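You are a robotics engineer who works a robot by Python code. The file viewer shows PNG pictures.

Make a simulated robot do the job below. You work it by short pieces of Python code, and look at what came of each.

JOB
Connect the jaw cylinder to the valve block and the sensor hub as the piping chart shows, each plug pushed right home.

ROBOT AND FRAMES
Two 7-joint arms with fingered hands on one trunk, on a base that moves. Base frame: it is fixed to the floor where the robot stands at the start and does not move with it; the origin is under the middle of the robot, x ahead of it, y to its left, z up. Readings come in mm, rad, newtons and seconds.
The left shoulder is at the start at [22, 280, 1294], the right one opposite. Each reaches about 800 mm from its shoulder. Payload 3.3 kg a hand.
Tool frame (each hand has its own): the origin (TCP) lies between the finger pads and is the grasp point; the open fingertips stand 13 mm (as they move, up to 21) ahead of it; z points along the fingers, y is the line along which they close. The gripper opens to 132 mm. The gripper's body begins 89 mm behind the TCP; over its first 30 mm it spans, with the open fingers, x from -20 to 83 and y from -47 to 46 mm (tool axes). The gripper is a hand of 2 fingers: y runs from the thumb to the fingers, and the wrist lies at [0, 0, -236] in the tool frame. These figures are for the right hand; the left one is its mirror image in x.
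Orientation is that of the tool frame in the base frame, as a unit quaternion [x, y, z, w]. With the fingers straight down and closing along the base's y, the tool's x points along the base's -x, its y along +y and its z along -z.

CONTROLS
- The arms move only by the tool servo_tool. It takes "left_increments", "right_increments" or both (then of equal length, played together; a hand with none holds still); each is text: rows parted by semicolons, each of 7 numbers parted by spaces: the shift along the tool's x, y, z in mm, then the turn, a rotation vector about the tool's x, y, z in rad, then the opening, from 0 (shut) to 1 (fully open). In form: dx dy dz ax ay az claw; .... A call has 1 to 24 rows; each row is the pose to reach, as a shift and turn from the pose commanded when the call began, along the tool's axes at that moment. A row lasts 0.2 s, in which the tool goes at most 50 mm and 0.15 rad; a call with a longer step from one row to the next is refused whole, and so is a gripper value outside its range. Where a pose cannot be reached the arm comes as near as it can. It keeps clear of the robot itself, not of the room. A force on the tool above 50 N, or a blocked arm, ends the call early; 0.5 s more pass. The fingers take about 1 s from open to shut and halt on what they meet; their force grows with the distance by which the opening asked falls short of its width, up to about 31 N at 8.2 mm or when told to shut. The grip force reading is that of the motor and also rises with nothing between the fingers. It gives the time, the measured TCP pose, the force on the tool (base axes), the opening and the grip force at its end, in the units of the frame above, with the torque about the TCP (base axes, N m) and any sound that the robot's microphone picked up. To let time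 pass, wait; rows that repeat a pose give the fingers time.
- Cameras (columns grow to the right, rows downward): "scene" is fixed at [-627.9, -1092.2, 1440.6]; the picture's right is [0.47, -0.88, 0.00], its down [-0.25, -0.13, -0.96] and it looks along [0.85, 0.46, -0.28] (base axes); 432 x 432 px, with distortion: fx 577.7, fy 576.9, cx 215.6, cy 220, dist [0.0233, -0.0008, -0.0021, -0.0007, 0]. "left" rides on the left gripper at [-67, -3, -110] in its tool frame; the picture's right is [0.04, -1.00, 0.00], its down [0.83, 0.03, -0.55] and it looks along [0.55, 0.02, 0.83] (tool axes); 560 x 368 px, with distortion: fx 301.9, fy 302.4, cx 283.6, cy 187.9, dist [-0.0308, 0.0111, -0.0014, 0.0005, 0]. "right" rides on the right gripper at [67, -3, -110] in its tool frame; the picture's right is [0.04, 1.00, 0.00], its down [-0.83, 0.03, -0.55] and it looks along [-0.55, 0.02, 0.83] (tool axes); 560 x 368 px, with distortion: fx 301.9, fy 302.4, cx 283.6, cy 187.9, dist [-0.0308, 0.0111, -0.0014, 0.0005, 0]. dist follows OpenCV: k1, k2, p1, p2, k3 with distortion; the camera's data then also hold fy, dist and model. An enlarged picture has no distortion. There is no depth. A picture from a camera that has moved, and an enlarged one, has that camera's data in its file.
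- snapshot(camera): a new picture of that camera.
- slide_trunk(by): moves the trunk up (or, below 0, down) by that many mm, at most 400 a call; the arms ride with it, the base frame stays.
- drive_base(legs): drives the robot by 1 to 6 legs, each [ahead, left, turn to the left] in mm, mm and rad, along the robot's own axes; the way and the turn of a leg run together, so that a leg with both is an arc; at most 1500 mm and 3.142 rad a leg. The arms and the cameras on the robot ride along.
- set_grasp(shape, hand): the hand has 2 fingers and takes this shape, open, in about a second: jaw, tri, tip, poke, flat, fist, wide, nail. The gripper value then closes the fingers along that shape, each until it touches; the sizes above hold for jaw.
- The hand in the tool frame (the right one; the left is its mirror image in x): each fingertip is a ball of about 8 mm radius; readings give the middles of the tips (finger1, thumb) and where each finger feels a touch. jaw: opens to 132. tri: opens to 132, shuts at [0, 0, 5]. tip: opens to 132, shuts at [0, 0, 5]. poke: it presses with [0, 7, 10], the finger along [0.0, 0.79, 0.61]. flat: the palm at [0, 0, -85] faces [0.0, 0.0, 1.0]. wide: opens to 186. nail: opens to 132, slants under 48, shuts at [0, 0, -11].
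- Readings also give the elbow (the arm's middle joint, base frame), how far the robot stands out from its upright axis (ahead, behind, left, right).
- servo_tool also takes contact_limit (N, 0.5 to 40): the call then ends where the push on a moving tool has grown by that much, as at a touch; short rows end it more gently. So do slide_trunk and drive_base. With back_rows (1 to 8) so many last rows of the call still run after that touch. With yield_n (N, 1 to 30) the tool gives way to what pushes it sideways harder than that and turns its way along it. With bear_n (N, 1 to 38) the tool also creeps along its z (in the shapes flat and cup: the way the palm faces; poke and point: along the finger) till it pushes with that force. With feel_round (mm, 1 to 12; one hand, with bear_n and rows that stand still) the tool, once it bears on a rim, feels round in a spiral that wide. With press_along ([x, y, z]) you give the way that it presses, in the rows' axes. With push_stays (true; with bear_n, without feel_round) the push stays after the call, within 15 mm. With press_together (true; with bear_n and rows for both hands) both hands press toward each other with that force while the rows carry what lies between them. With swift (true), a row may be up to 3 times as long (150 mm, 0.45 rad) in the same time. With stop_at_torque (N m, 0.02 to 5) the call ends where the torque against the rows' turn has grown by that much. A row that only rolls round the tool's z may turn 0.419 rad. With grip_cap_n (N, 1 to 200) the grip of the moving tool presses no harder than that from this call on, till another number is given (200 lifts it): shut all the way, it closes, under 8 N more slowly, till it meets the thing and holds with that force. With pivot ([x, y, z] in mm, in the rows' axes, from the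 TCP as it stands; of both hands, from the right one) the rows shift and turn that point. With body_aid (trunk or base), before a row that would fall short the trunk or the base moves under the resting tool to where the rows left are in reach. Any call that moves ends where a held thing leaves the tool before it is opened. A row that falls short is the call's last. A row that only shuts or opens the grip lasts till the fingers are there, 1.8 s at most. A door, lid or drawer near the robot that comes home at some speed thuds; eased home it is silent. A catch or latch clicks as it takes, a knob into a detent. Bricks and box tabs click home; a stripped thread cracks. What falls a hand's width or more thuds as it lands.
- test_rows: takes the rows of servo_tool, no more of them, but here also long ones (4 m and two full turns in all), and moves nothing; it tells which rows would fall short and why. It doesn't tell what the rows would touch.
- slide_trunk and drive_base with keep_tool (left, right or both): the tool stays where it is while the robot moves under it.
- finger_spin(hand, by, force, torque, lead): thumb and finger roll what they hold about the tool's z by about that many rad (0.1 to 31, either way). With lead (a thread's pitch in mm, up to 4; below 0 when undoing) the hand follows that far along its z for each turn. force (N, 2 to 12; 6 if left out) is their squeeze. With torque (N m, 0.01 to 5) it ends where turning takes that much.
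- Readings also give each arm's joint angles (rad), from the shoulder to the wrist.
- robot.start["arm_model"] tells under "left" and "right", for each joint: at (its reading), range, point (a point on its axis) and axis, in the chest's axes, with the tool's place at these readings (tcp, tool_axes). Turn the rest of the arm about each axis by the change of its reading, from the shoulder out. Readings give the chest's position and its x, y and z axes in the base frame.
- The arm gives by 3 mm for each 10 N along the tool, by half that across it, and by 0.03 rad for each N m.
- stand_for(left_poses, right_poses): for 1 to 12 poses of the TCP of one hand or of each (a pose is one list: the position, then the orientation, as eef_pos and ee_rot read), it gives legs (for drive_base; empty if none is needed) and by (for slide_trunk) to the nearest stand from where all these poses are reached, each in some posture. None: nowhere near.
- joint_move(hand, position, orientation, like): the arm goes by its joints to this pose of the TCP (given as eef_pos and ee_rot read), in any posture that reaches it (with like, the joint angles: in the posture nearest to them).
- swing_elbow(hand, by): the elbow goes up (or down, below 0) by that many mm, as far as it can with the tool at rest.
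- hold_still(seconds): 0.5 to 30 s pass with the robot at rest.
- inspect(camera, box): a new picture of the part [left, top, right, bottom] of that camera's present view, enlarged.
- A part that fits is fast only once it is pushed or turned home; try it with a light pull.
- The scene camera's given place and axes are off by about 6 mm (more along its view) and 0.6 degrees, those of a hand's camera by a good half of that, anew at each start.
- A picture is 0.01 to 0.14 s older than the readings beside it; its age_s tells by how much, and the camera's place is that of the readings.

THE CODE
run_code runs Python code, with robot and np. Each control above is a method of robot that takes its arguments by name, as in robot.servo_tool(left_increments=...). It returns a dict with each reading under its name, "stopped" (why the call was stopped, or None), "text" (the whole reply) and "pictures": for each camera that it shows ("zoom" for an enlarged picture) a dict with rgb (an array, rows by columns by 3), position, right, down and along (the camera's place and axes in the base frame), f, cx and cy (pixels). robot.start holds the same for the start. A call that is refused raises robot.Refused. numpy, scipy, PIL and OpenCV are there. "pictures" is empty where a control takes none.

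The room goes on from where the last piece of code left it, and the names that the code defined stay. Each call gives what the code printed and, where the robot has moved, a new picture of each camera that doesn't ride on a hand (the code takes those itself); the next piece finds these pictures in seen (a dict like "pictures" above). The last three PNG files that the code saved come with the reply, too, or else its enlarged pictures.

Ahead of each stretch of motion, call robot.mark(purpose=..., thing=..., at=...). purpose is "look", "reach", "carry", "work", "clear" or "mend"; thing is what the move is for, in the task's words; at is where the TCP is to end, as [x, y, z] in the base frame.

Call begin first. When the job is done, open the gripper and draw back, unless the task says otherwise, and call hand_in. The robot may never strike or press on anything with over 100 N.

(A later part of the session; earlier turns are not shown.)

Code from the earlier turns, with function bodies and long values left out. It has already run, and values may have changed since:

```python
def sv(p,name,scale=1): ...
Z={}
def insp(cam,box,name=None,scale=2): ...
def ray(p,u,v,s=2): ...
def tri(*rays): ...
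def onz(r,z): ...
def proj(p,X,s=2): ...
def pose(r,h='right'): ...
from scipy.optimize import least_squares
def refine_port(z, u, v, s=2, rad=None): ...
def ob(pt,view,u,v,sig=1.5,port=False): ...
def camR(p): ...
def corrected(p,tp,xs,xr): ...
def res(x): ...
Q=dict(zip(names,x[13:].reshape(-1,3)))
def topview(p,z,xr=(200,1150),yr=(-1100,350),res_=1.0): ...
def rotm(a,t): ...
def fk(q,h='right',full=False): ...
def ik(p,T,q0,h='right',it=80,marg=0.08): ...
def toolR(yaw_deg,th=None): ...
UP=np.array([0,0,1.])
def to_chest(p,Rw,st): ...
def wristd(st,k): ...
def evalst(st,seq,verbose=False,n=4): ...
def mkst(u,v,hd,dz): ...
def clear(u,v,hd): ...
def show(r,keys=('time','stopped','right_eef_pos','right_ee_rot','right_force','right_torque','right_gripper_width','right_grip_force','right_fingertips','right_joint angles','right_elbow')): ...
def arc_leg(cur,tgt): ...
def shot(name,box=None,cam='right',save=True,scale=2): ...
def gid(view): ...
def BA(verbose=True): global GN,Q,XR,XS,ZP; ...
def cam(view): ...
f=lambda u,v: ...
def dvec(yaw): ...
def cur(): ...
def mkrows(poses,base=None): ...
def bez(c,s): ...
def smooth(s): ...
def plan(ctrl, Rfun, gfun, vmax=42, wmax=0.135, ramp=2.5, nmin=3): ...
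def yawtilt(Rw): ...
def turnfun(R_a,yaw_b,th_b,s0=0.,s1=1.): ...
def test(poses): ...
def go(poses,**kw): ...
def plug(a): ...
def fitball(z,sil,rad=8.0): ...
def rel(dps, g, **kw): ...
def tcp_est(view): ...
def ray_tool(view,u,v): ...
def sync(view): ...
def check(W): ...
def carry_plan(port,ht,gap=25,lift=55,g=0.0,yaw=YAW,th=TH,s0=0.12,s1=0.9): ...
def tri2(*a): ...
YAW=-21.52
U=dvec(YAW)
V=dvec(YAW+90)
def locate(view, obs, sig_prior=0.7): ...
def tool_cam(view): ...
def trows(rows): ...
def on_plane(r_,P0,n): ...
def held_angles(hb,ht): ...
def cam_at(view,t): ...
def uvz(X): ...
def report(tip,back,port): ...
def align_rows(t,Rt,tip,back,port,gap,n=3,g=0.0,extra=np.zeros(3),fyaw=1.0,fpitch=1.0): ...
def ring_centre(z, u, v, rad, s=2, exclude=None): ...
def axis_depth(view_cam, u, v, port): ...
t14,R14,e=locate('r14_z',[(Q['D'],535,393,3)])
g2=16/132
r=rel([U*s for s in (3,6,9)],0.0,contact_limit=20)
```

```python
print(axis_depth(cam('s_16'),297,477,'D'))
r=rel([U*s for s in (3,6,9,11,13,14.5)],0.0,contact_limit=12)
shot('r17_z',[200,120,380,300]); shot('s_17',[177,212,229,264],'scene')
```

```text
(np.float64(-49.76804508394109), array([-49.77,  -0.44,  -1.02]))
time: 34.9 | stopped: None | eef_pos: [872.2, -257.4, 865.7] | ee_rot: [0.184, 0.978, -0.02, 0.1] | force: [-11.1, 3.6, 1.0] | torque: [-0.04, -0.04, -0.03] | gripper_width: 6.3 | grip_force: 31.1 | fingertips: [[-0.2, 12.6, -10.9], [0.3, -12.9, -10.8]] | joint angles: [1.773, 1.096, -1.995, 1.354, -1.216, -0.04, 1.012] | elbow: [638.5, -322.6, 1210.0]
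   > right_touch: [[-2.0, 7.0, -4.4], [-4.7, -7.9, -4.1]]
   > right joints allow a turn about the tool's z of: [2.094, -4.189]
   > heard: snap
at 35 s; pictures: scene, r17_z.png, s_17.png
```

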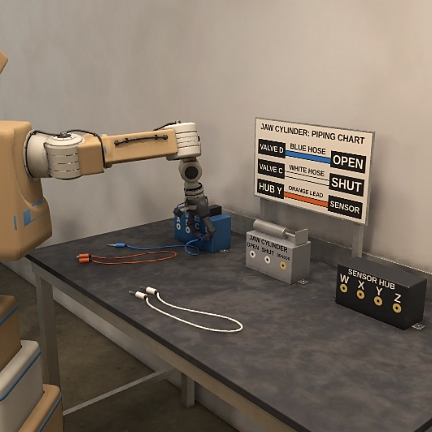

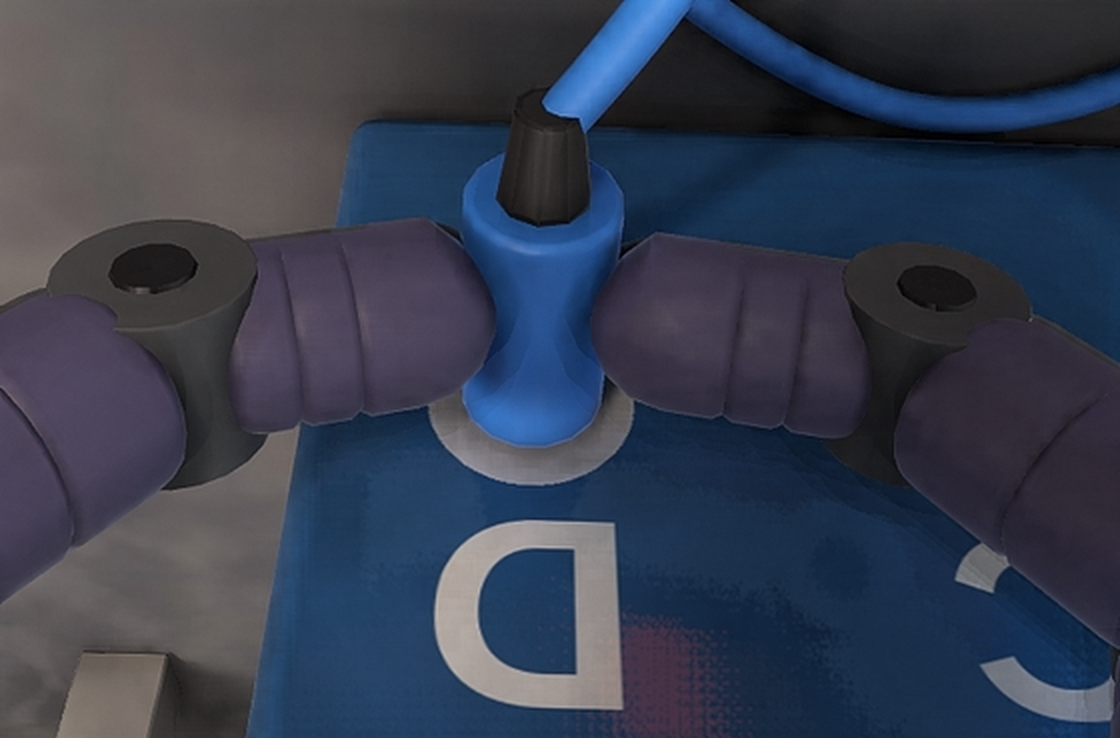

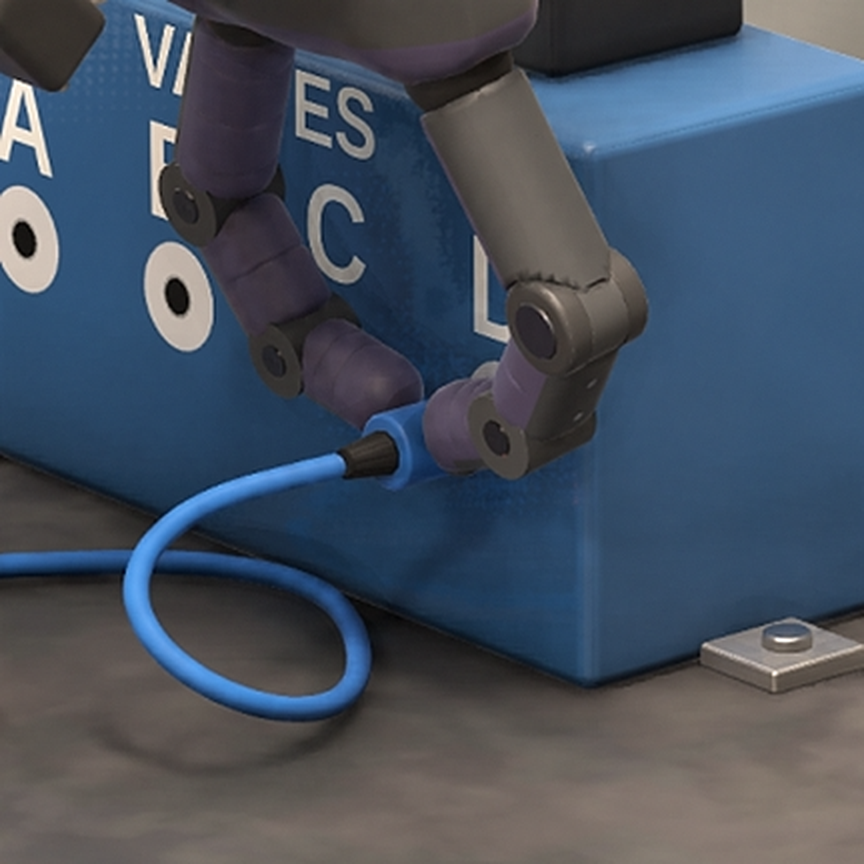

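```python
print(axis_depth(cam('s_17'),343,462,'D'))
r=rel([-U*s for s in (1.5,3.0,3.0,3.0)],0.0)
shot('s_18',[177,212,229,264],'scene')
print('pull',np.array(r['right_mean force'])@U)
```

```text
(np.float64(-38.53487076120027), array([-38.53,  -0.24,  -0.55]))
time: 36.0 | stopped: None | eef_pos: [872.2, -257.4, 865.6] | ee_rot: [0.183, 0.978, -0.019, 0.102] | force: [-1.4, -0.3, 2.0] | torque: [-0.01, -0.01, -0.06] | gripper_width: 6.3 | grip_force: 31.3 | fingertips: [[-0.2, 12.6, -10.9], [0.3, -12.9, -10.8]] | joint angles: [1.775, 1.105, -1.991, 1.374, -1.216, -0.051, 1.019] | elbow: [636.3, -323.6, 1211.9]
   > right_mean force: [-2.17, 0.69, 1.95]
   > right_touch: [[-1.8, 6.9, -4.0], [-3.9, -8.6, -4.1]]
   > right joints allow a turn about the tool's z of: [2.094, -4.189]
pull -2.2718383119346304
at 36 s; pictures: scene, s_18.png
```

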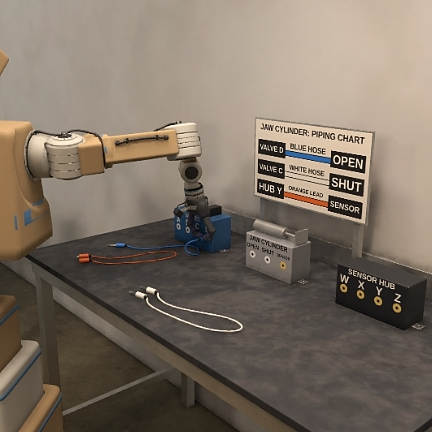

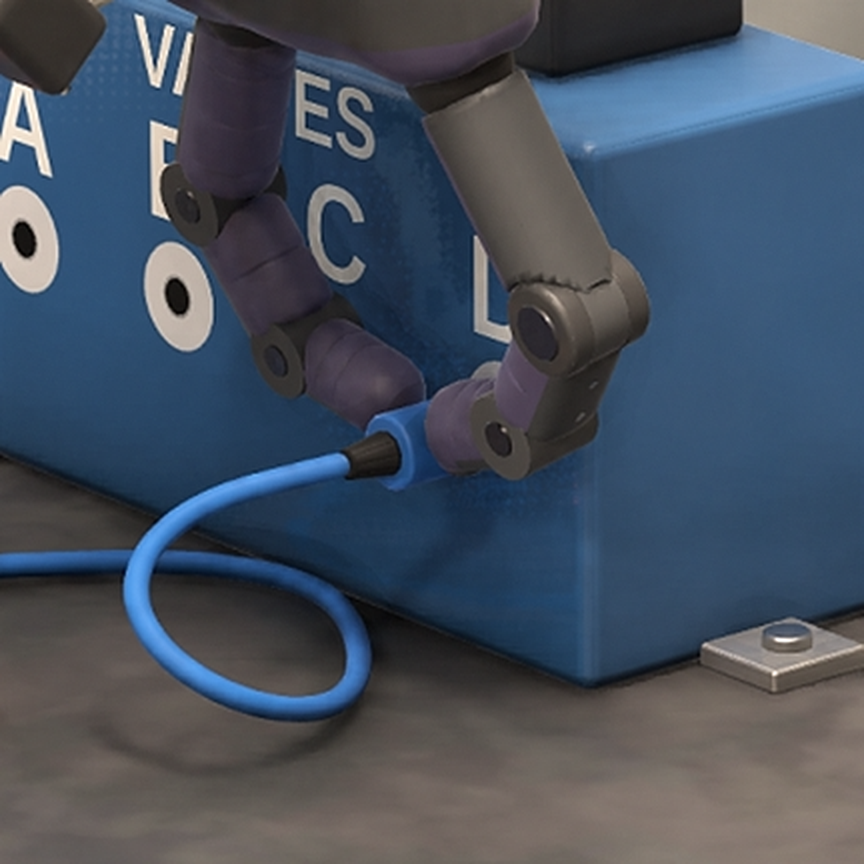

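```python
r=rel([-U*s for s in (1.5,3.0,3.0)],0.0)
shot('s_19',[177,212,229,264],'scene')
print('pull',np.array(r['right_mean force'])@U)
shot('s_19b',[70,205,190,295],'scene')
```

```text
time: 36.7 | stopped: None | eef_pos: [872.2, -257.5, 865.7] | ee_rot: [0.184, 0.977, -0.018, 0.103] | force: [3.2, -1.8, 2.8] | torque: [-0.01, 0.0, 0.02] | gripper_width: 6.3 | grip_force: 30.7 | fingertips: [[-0.2, 12.6, -10.9], [0.3, -12.9, -10.8]] | joint angles: [1.777, 1.11, -1.99, 1.382, -1.218, -0.056, 1.025] | elbow: [633.4, -325.8, 1210.1]
   > right_touch: [[-1.7, 6.6, -4.0], [-4.2, -8.8, -4.1]]
   > right joints allow a turn about the tool's z of: [2.094, -4.189]
Traceback (most recent call last):
  File "code46", line 4, in <module>
    print('pull',np.array(r['right_mean force'])@U)
                          ~^^^^^^^^^^^^^^^^^^^^
KeyError: 'right_mean force'
at 37 s; pictures: scene, s_19.png
```

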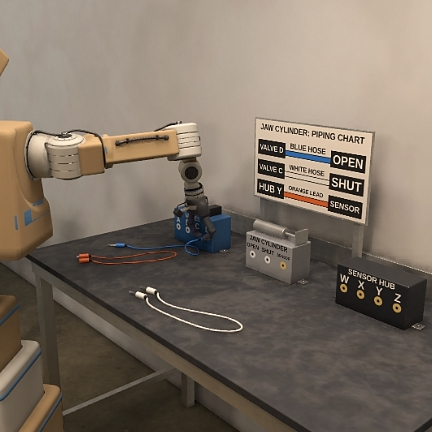

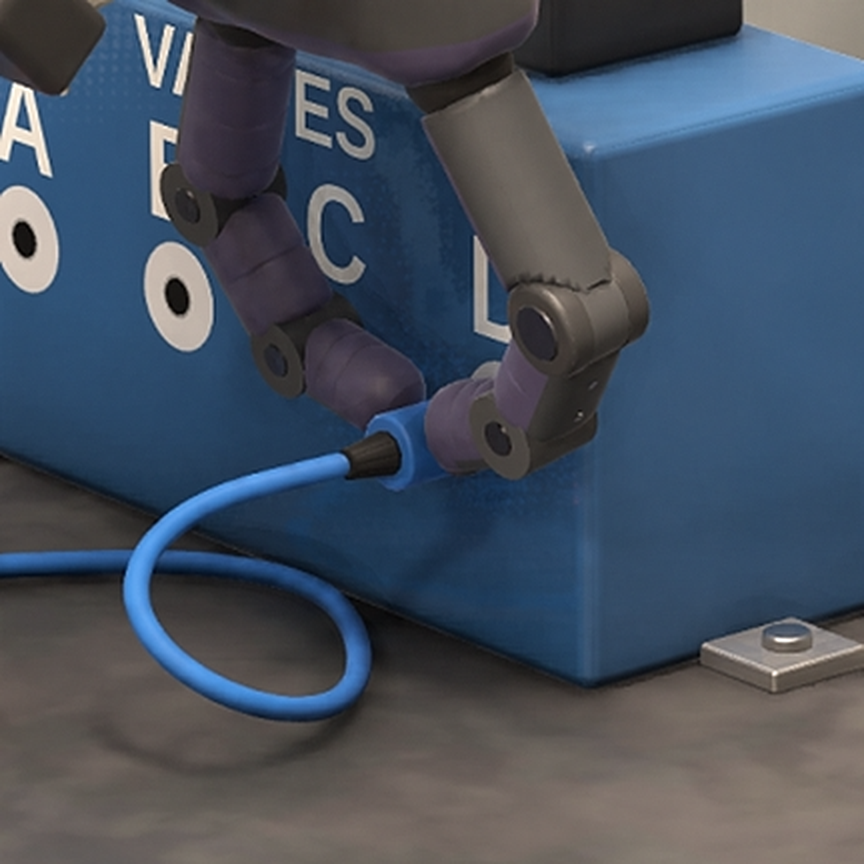

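```python
shot('s_20',[72,218,144,290],'scene'); shot('s_20b',[70,195,220,300],'scene')
```

```text
at 37 s; pictures: s_20.png, s_20b.png
```

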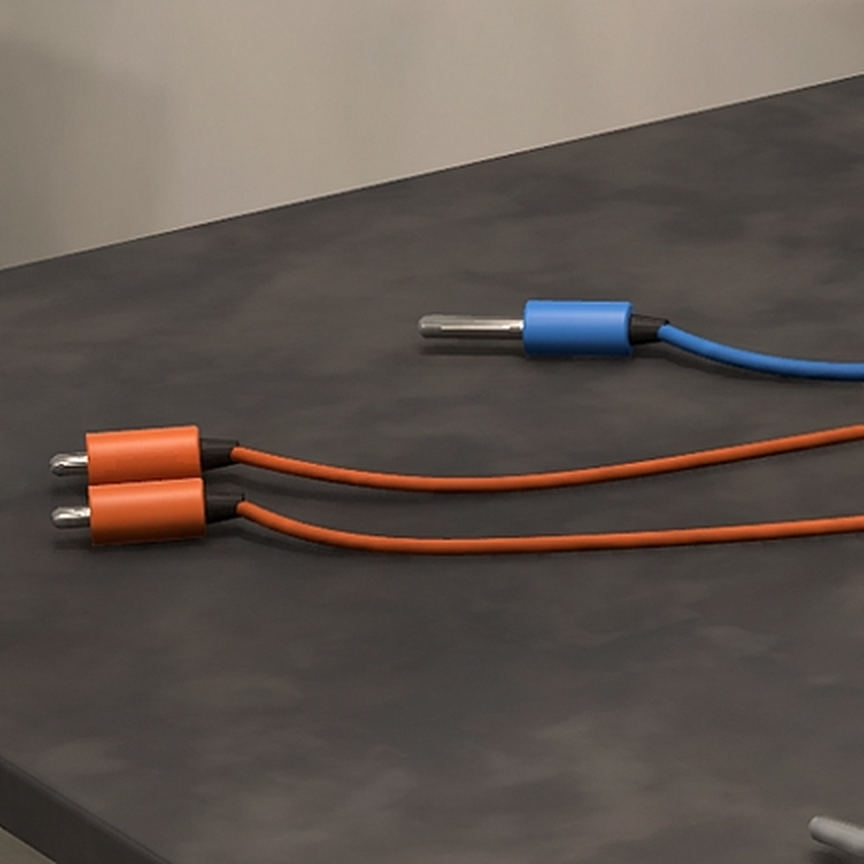

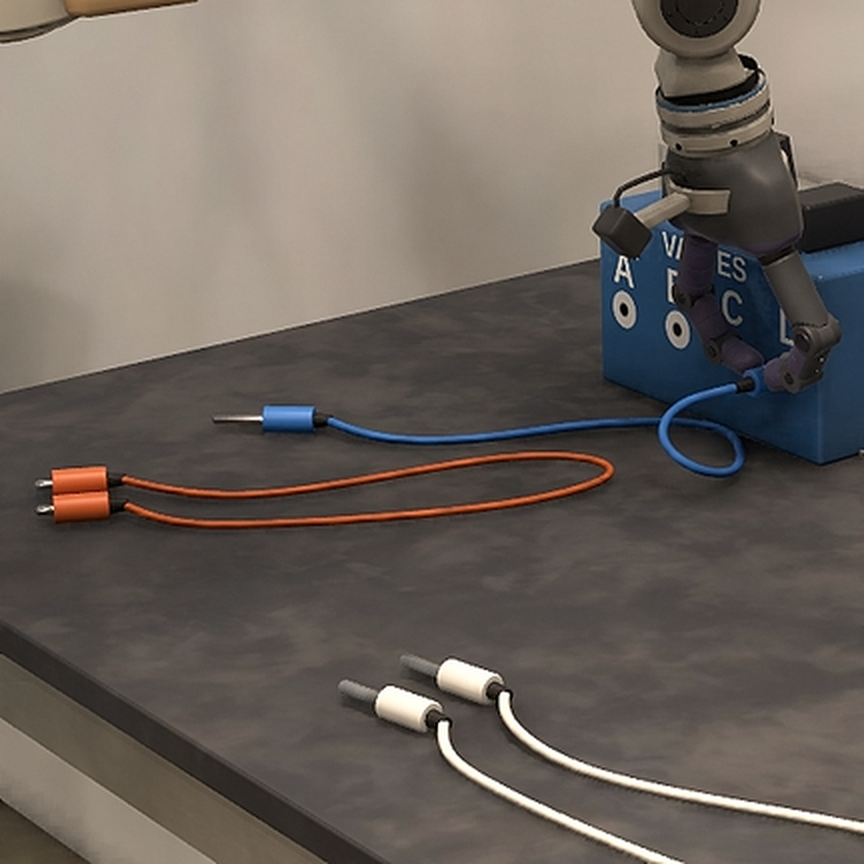

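```python
def set_plug(a,view,tip_uv,back_uv,c=None):
    c=c or cam(view); PL[a]=(onz(ray(c,*tip_uv),ZP),onz(ray(c,*back_uv),ZP)); d=PL[a][0]-PL[a][1]
    print(a,PL[a],np.linalg.norm(d).round(1),np.degrees(np.arctan2(d[1],d[0])).round(1))
PL={}
set_plug('b2','s_20',(420,325),(667,328)); set_plug('o1','s_20',(53,517),(242,505)); set_plug('o2','s_20',(51,464),(237,452))
def grip_of(a,s=20.5):
    tip,back=PL[a]; d=tip-back; d[2]=0; Lp=47.2 if a[0]=='o' else 67.8; d/=np.linalg.norm(d)
    return (tip+back)/2+d*(s-Lp/2),np.degrees(np.arctan2(d[1],d[0]))
TN=np.radians(14); BALL=np.array([0,-0.9,-11.0]); GO=23/132
gp,gy=grip_of('b2'); Rg=toolR(gy,TN); pre=gp-Rg.apply(BALL)+UP*26
pa,Ra=cur()
W=plan([pa,pa+UP*70-U*10,pa+UP*50-U*130+V*80,pre+UP*70,pre],turnfun(Ra,gy,TN,0.14,0.92),lambda s:GO); check(W); t=test(W)
for p,Rw,g in W: print(round(p@U),round(p@V),round(p[2]),round(yawtilt(Rw)[0]),end=' | ')
```

```text
b2 (array([772.73,  43.91, 828.68]), array([802.27, -16.52, 828.68])) 67.3 116.1
o1 (array([611.96,  33.07, 828.68]), array([640.99,  -3.13, 828.68])) 46.4 128.7
o2 (array([641.42,  59.17, 828.68]), array([670.85,  23.02, 828.68])) 46.6 129.1
nearest to the faces -24.8 camera over table 89.3
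22 rows: every row is in reach
right fingertips at the last pose, as now bent (base frame): [[780.0, -2.0, 854.0], [803.0, 8.0, 854.0]]
903 81 877 -21 | 889 90 896 -21 | 880 96 902 -13 | 871 104 906 -6 | 861 112 909 2 | 850 123 912 9 | 839 134 913 17 | 827 146 914 24 | 816 158 914 32 | 805 172 913 39 | 795 185 912 47 | 785 199 910 54 | 776 213 907 62 | 768 226 903 69 | 760 239 899 76 | 753 251 895 84 | 748 263 889 91 | 743 273 883 99 | 740 281 875 106 | 737 287 867 114 | 735 293 852 116 | 735 294 844 116 |
at 37 s; pictures: scene
```

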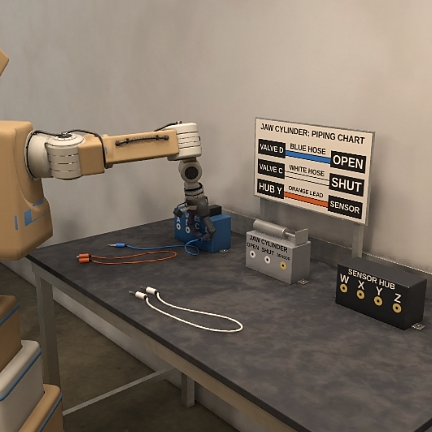

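```python
HAND0=np.array([[83,15,-89],[83,-20,-89],[83,15,-125],[83,-20,-125],[-12,66,-48],[-12,-66,-48],[12,66,-48],[12,-66,-48],[-11,56,-18],[-11,-56,-18],[-22,46,-89],[-22,-46,-89],[-45,0,-140],[-9,20,-11],[-9,-20,-11]],float)
HANDPTS=HAND0; check(W[1:])
robot.mark(purpose='clear',thing='blue hose plug in valve port D',at=list((pa+UP*30-U*15).round()))
r=robot.servo_tool(right_increments=trows([[0,0,0,0,0,0,GO]])); show(r)
robot.mark(purpose='reach',thing='second blue hose plug',at=list(pre.round()))
base=(pa-U*3,Ra)
r=robot.servo_tool(right_increments=mkrows(W,base)); show(r); print(pre)
shot('r21_z',[200,80,380,260]); shot('s_21',[92,208,164,280],'scene'); shot('s_21b',[177,212,229,264],'scene')
```

```text
nearest to the faces 25.7 camera over table 89.3
time: 38.3 | stopped: None | eef_pos: [871.9, -257.1, 866.0] | ee_rot: [0.183, 0.978, -0.018, 0.102] | force: [-0.1, 0.1, 0.2] | torque: [-0.02, 0.01, 0.02] | gripper_width: 22.9 | grip_force: 0.0 | fingertips: [[0.6, 20.1, -10.7], [-0.3, -19.4, -11.5]] | joint angles: [1.777, 1.107, -1.99, 1.379, -1.22, -0.052, 1.021] | elbow: [638.6, -323.0, 1213.9]
   > right_mean force: [0.24, -0.19, 0.56]
   > right joints allow a turn about the tool's z of: [2.094, -4.189]
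time: 43.1 | stopped: None | eef_pos: [793.0, 3.5, 841.7] | ee_rot: [0.842, -0.526, -0.106, -0.064] | force: [0.0, -0.5, -0.6] | torque: [-0.05, -0.01, -0.03] | gripper_width: 23.1 | grip_force: 0.1 | fingertips: [[0.6, 20.1, -10.7], [-0.3, -19.4, -11.5]] | joint angles: [1.71, 0.654, -2.042, 1.415, -1.023, 0.337, -0.843] | elbow: [690.7, -206.6, 1212.0]
   > right joints allow a turn about the tool's z of: [4.014, -2.269]
[791.41   3.65 844.01]
at 43 s; pictures: scene, r21_z.png, s_21.png, s_21b.png
```

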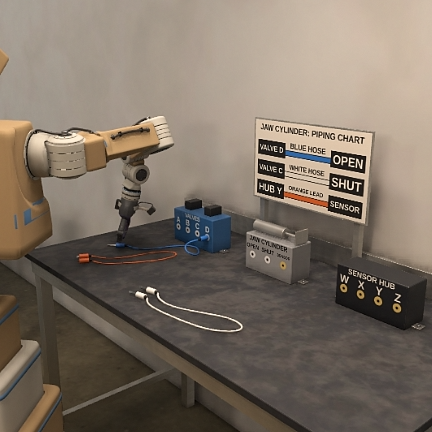

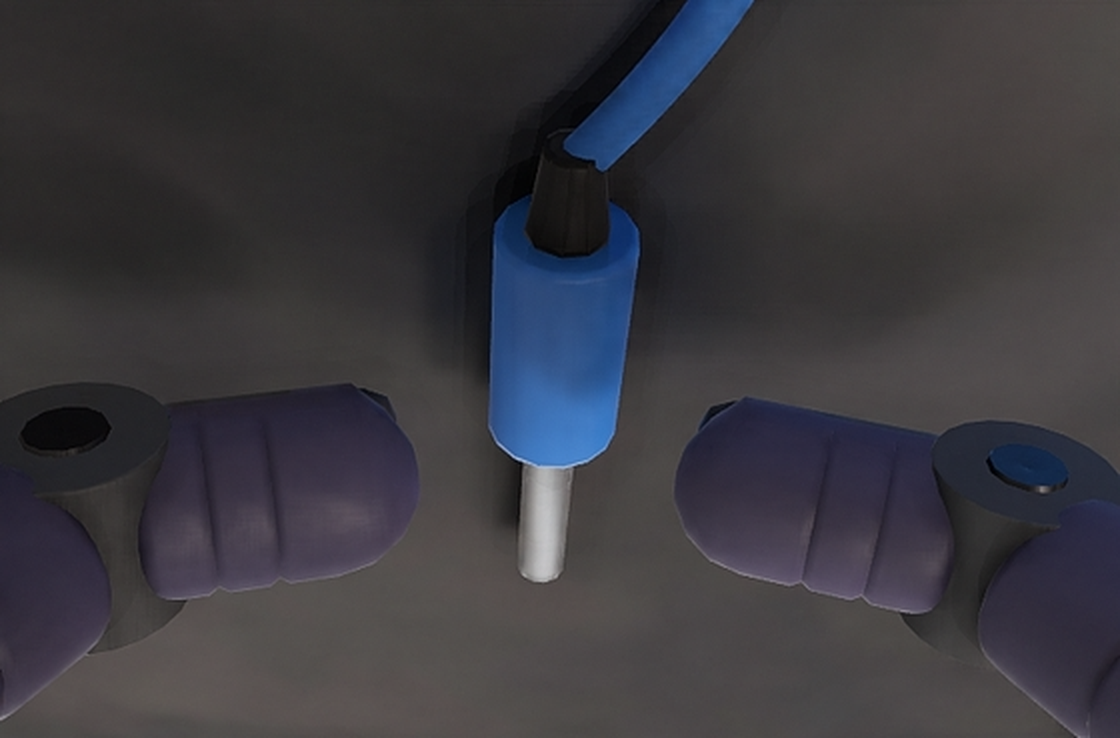

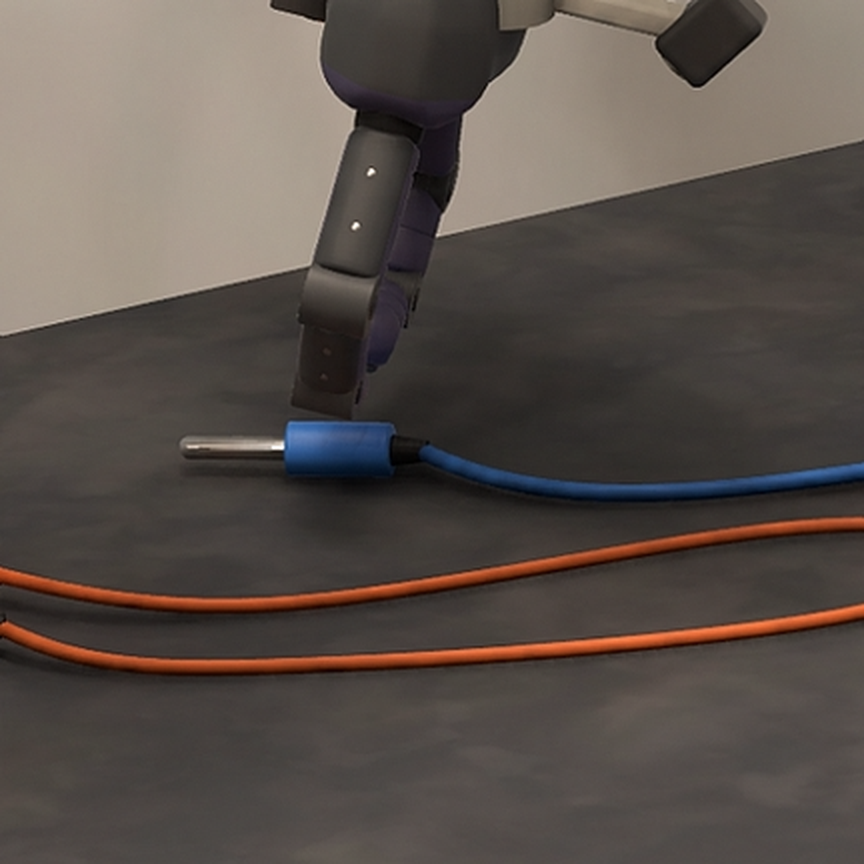

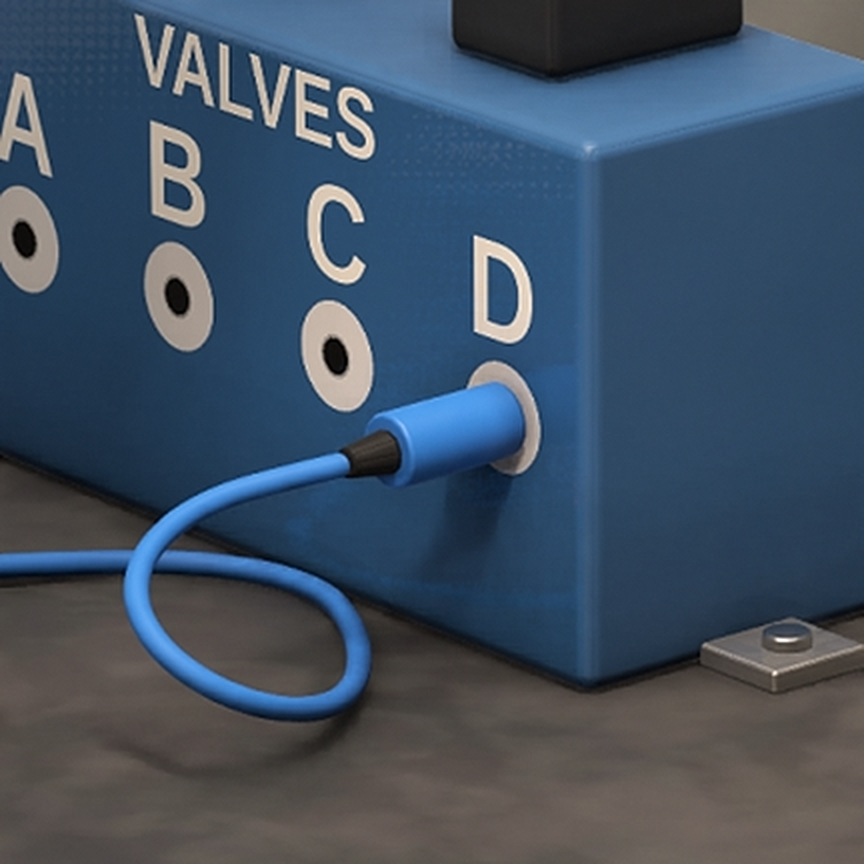

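```python
def descend_grasp(a,view,tip_uv,back_uv,s=20.0,close=True,cap=8):
    ps,Rs=sync(view); set_plug(a,view,tip_uv,back_uv,cam_at(view,ps))
    gp,gy=grip_of(a,s); Rg=toolR(gy,TN); tgt=gp-Rg.apply(BALL)+UP*1.4
    print('shift',Rs.inv().apply(tgt-ps),'turn',round(gy-yawtilt(Rs)[0],1))
    h=ps[2]-tgt[2]; W=[]
    for k,hh in enumerate([h-5,h-10,h-15,h-20,h-25]):
        if hh>3.5: W.append((tgt+UP*hh+((ps-tgt)*[1,1,0])*max(0,0.5-0.5*k),Rg,GO))
    W+=[(tgt+UP*hh,Rg,GO) for hh in (2.5,0.5,-1.5,-3.5)]
    robot.mark(purpose='reach',thing=NAME[a],at=list(tgt.round()))
    r=robot.servo_tool(right_increments=mkrows(W,(ps,Rs)),contact_limit=2.5); show(r)
    if close:
        r=robot.servo_tool(right_increments='0 0 0 0 0 0 0',grip_cap_n=cap); show(r)
    return r
NAME={'b2':'second blue hose plug','w1':'white hose plug','w2':'white hose plug','o1':'orange lead plug','o2':'orange lead plug'}
r=descend_grasp('b2','r21_z',(540,573),(573,148))
shot('r22_z',[200,120,380,300])
```

```text
b2 (array([773.12,  43.87, 828.68]), array([803.08, -17.3 , 828.68])) 68.1 116.1
shift [ 5.91  1.51 22.41] turn 0.0
time: 46.0 | stopped: stopped in row 7 (right hand): the force on the tool changed by as much as was asked; the commanded pose now lies on the row's line, as far along as the tool got | eef_pos: [790.6, 4.8, 818.1] | ee_rot: [0.841, -0.526, -0.106, -0.064] | force: [-1.0, 0.1, 1.9] | torque: [-0.02, 0.01, -0.01] | gripper_width: 23.2 | grip_force: 0.1 | fingertips: [[0.2, 18.7, -11.0], [-0.3, -19.4, -11.5]] | joint angles: [1.651, 0.641, -2.047, 1.381, -0.981, 0.312, -0.857] | elbow: [691.1, -203.9, 1197.8]
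   > right_touch: [[4.6, 13.9, -2.9], -]
   > right joints allow a turn about the tool's z of: [4.014, -2.269]
   > stopped in row 7 (right hand): the force on the tool changed by as much as was asked; the commanded pose now lies on the row's line, as far along as the tool got
time: 47.3 | stopped: None | eef_pos: [792.0, 3.5, 817.7] | ee_rot: [0.841, -0.526, -0.106, -0.064] | force: [0.0, -0.1, -0.2] | torque: [0.0, -0.01, 0.05] | gripper_width: 11.8 | grip_force: 7.7 | fingertips: [[0.0, 11.6, -11.4], [-0.2, -14.4, -11.4]] | joint angles: [1.651, 0.642, -2.049, 1.381, -0.979, 0.312, -0.859] | elbow: [688.9, -206.0, 1196.1]
   > right_mean force: [-0.23, -0.16, 0.73]
   > right_touch: [[0.1, 5.7, -12.3], [0.6, -8.2, -11.2]]
   > right joints allow a turn about the tool's z of: [4.014, -2.269]
at 47 s; pictures: scene, r22_z.png
```

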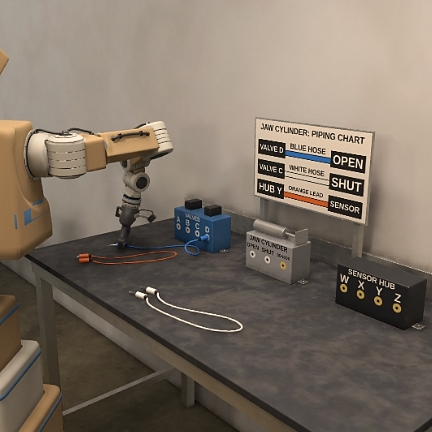

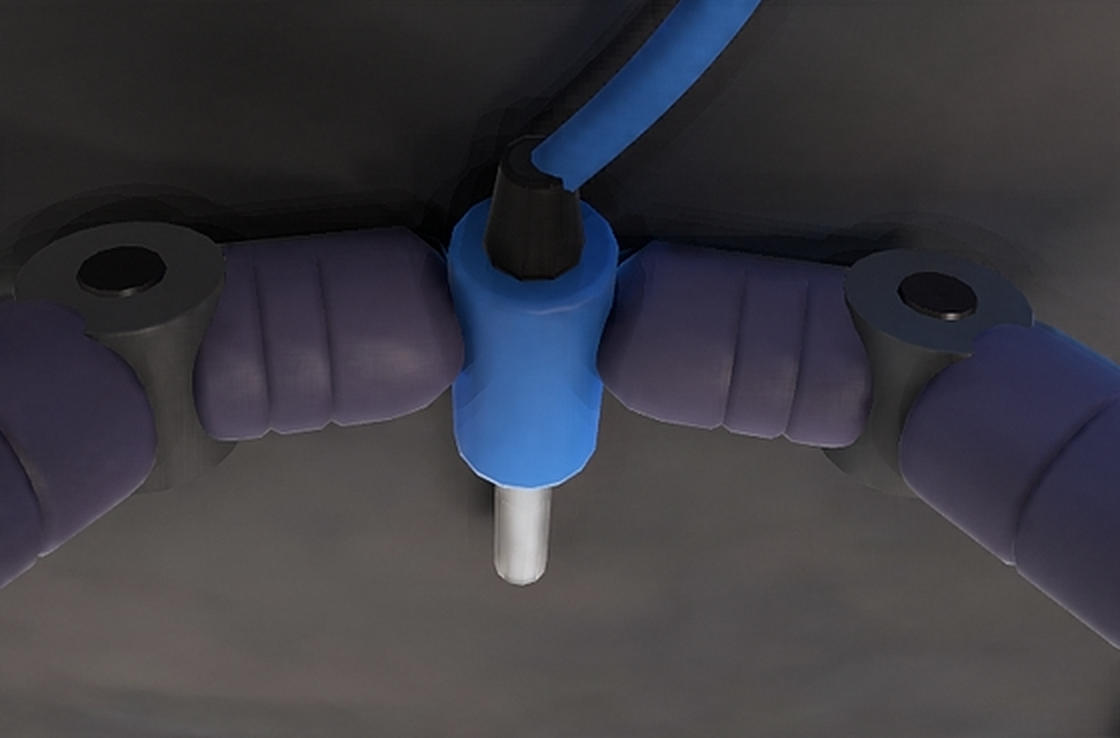

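```python
HB,HT=np.array([21.2,-1.7,-11.0]),np.array([-45.6,-1.7,3.2]); TI=np.radians(12)
def wp(u,v,z): return u*U+v*V+z*UP
Re=toolR(YAW,TI); end=Q['OPEN']-U*20-Re.apply(HT); pa,Ra=cur()
W=plan([pa,pa+UP*90,wp(680,150,900),wp(720,-120,900),end],turnfun(Ra,YAW,TI,0.08,0.88),lambda s:0,vmax=36)
HANDPTS=np.r_[HAND0,[HT]]; check(W); t=test(W)
for p,Rw,g in W: print(round(p@U),round(p@V),round(p[2]),round(yawtilt(Rw)[0]),end=' | ')
```

```text
nearest to the faces 20.0 camera over table 72.3
23 rows: every row is in reach
right fingertips at the last pose, as now bent (base frame): [[754.0, -417.0, 878.0], [744.0, -442.0, 878.0]]
735 293 828 116 | 733 287 846 114 | 731 279 856 107 | 728 267 865 99 | 725 253 873 92 | 723 236 879 84 | 720 217 884 77 | 718 195 888 69 | 717 171 891 61 | 717 146 893 54 | 718 119 894 46 | 720 92 895 39 | 724 64 895 31 | 729 36 894 24 | 736 9 893 16 | 745 -18 891 9 | 755 -43 889 1 | 768 -65 886 -7 | 783 -85 883 -14 | 800 -102 879 -22 | 830 -118 871 -22 | 850 -123 866 -22 | 857 -123 864 -22 |
at 47 s; pictures: scene
```

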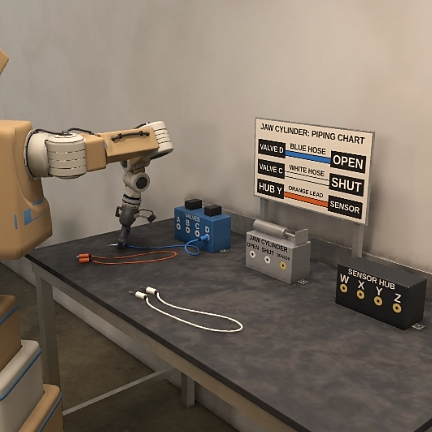

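```python
robot.mark(purpose='carry',thing='second blue hose plug to the OPEN port',at=list(end.round()))
r=go(W); print(end)
shot('r23_z',[200,120,380,300]); shot('s_23',[215,232,277,294],'scene'); shot('s_23b',[150,200,300,310],'scene')
```

```text
time: 52.9 | stopped: None | eef_pos: [751.2, -430.5, 867.2] | ee_rot: [0.184, 0.977, -0.02, 0.108] | force: [0.4, 0.3, -0.5] | torque: [-0.01, 0.0, 0.0] | gripper_width: 10.6 | grip_force: 7.7 | fingertips: [[0.0, 11.6, -11.4], [-0.2, -14.4, -11.4]] | joint angles: [1.286, 1.738, -1.471, 1.6, -1.185, -0.084, 0.616] | elbow: [493.4, -428.1, 1209.4]
   > right_touch: [[-0.2, 6.3, -11.0], [-0.5, -8.0, -11.0]]
   > right joints allow a turn about the tool's z of: [2.443, -3.665]
[ 752.05 -428.79  864.38]
at 53 s; pictures: scene, r23_z.png, s_23.png, s_23b.png
```

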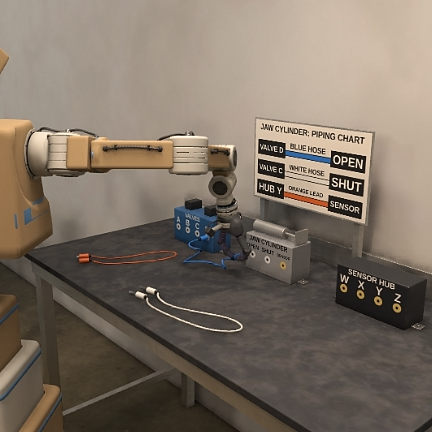

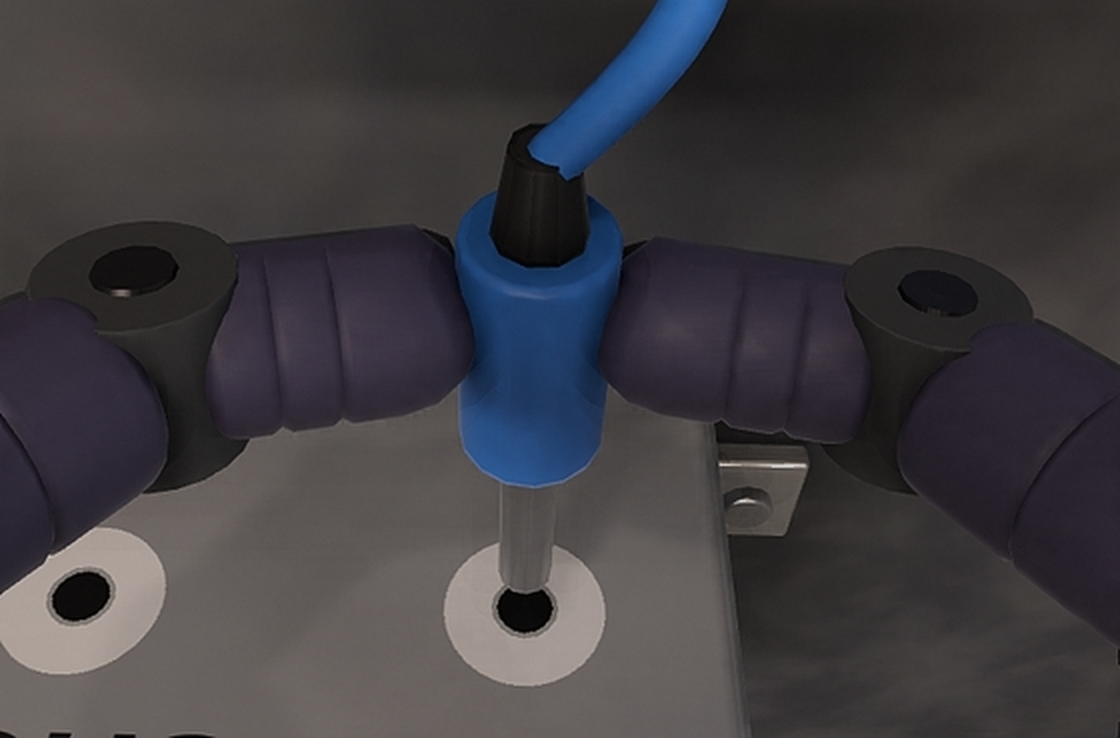

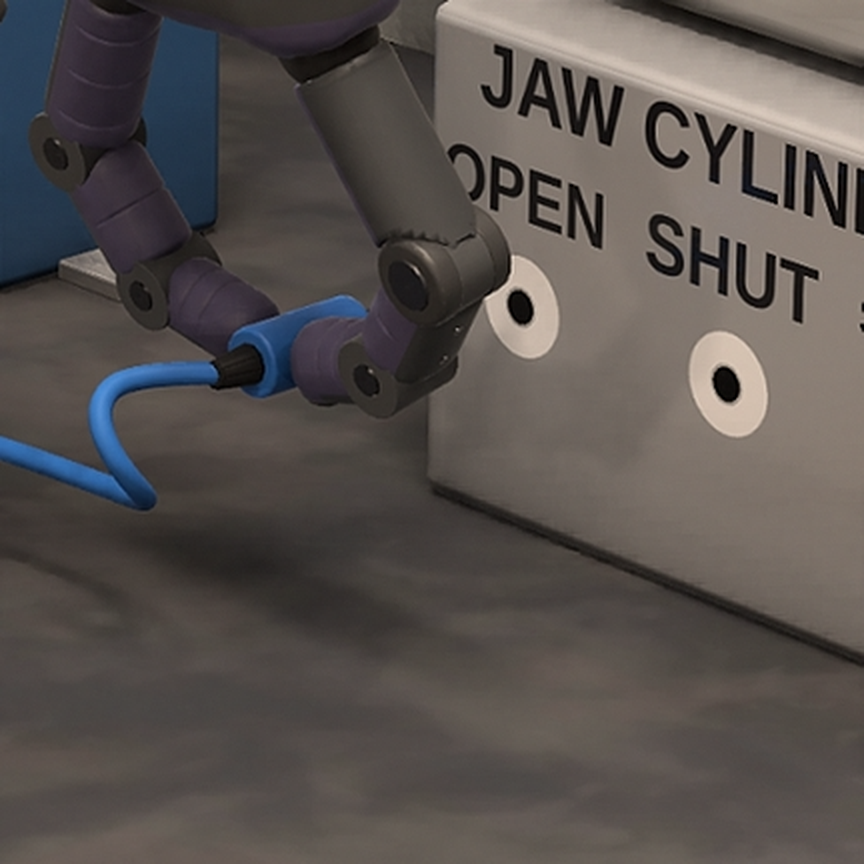

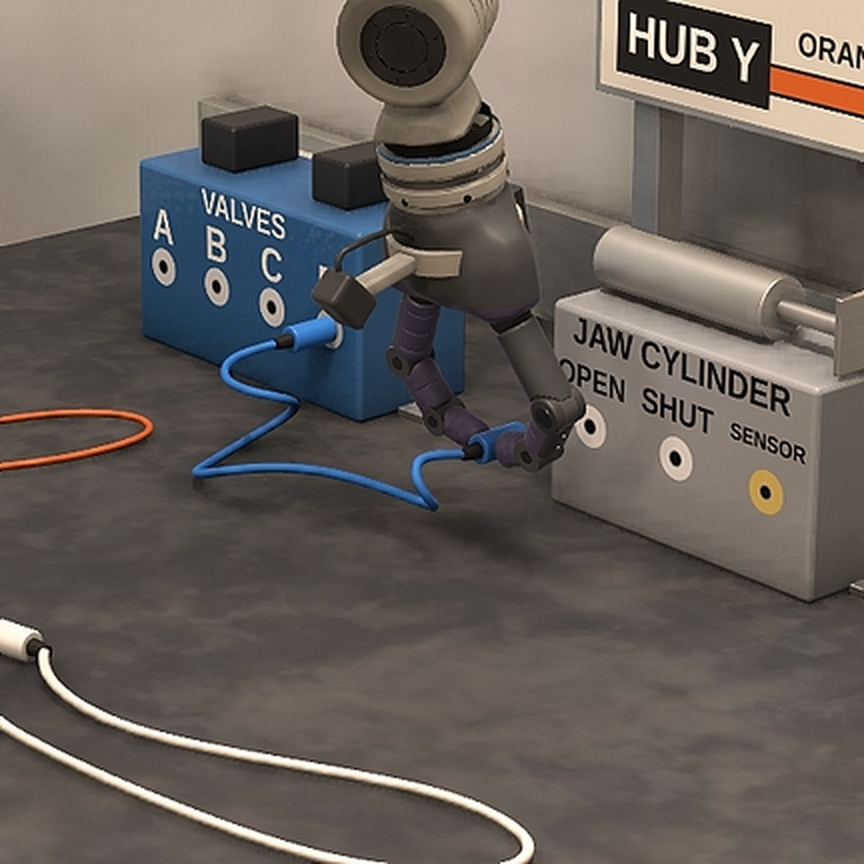

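```python
def fit_plug(c,cs,hback,htip,sback,stip=None,ssil=(),hsil=(),Lp=68.6,init=None,rad=7.9):
    def unpack(x):
        d=U*np.cos(x[4])*np.cos(x[3])+V*np.cos(x[4])*np.sin(x[3])+UP*np.sin(x[4]); return x[:3],d
    def f(x):
        b,d=unpack(x); t_=b+d*x[5]
        r_=list((proj(c,b)-hback)/4)+list((proj(c,t_)-htip)/3)+[(x[5]-Lp)/0.5]
        if sback is not None: r_+=list((proj(cs,b)-sback)/2)
        if stip is not None: r_+=list((proj(cs,t_)-stip)/2)
        for cc,sil,sg in ((cs,ssil,0.25),(c,hsil,0.12)):
            for uv in sil:
                o,e=ray(cc,*uv); n=np.cross(e,d); r_.append((abs((b-o)@n)/np.linalg.norm(n)-rad)/sg)
        return np.array(r_)
    s=least_squares(f,np.r_[init,0,0,Lp]); b,d=unpack(s.x); print('fit residuals',f(s.x).round(1))
    return b+d*s.x[5],b
uS=refine_port(Z['r23_z'],80,596,rad=25); uO=np.array(ring_centre(Z['r23_z'],525,614,78))-[-0.5,4.3]; print(uS,uO)
t23,R23,e=locate('r23_z',[(Q['OPEN'],*uO,1.5),(Q['SHUT'],*uS,1)]); print(t23,e,tcp_est('r23_z')[0])
c=cam_at('r23_z',t23); cs=cam('s_23'); print(proj(cs,Q['OPEN']),refine_port(Z['s_23'],519,307))
tip,back=fit_plug(c,cs,(537,148),(524,583),(216,374),ssil=[(245,328),(335,297),(275,393)],hsil=[(456,245),(623,250),(460,430),(602,430)],init=t23-U*22+UP*5)
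report(tip,back,'OPEN'); hb,ht=R23.inv().apply(back-t23),R23.inv().apply(tip-t23); print(hb,ht,held_angles(hb,ht))
```

```text
(np.float64(80.63591983556012), np.float64(595.9425316889345)) [524.59 607.77]
[ 752.46 -429.63  866.5 ] [ 0.39  0.48 -0.99 -0.38 -0.01  0.37 -0.1 ] [ 753.18 -429.43  867.19]
[520.42 307.04] (np.float64(519.9595375722544), np.float64(306.96640173410407))
fit residuals [ 1.6  0.7  0.1 -0.8  0.6  0.2  1.2 -1.7  0.5 -4.1 -4.4 -4.  -3.9 -4.4]
tip-port [-17.98  -0.53   6.17] len 68.9 yaw 0.8 pitch 0.1
[ 19.51  -2.5  -14.87] [-47.74  -1.76   0.02] (np.float64(12.484036670416533), np.float64(0.6128601116220475))
at 53 s; pictures: none, as the robot has not moved
```

```python
tip,back=fit_plug(c,cs,(537,148),(524,583),(216,374),ssil=[(245,328),(335,297)],hsil=[(456,245),(623,250),(460,430),(602,430)],init=t23-U*22+UP*5,rad=7.45)
report(tip,back,'OPEN'); hb,ht=R23.inv().apply(back-t23),R23.inv().apply(tip-t23); print(hb,ht,held_angles(hb,ht))
robot.mark(purpose='work',thing='second blue hose plug into the OPEN port',at=list((t23+U*48-UP*6).round()))
r=robot.servo_tool(right_increments=align_rows(t23,R23,tip,back,'OPEN',4)); show(r)
shot('r24_z',[200,120,380,300]); shot('s_24',[215,232,277,294],'scene')
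```

```text
fit residuals [ 1.5  0.4  0.1  0.1 -0.1 -0.1  1.1 -0.6  0.8 -1.  -0.2 -0.6 -0.9]
tip-port [-18.54  -0.55   6.86] len 68.6 yaw 0.8 pitch 0.6
[ 19.71  -2.54 -15.03] [-47.34  -1.78  -0.78] (np.float64(11.995907107201393), np.float64(0.6366906591935503))
time: 54.0 | stopped: None | eef_pos: [763.5, -433.4, 860.2] | ee_rot: [0.193, 0.976, -0.021, 0.101] | force: [0.6, 0.3, 0.6] | torque: [0.01, 0.0, 0.02] | gripper_width: 10.6 | grip_force: 7.7 | fingertips: [[0.0, 11.6, -11.4], [-0.2, -14.4, -11.4]] | joint angles: [1.276, 1.672, -1.466, 1.492, -1.19, -0.07, 0.59] | elbow: [507.5, -422.1, 1205.2]
   > right_touch: [[0.2, 6.0, -11.5], [-0.1, -8.4, -10.6]]
   > right joints allow a turn about the tool's z of: [2.443, -3.491]
at 54 s; pictures: scene, r24_z.png, s_24.png
```

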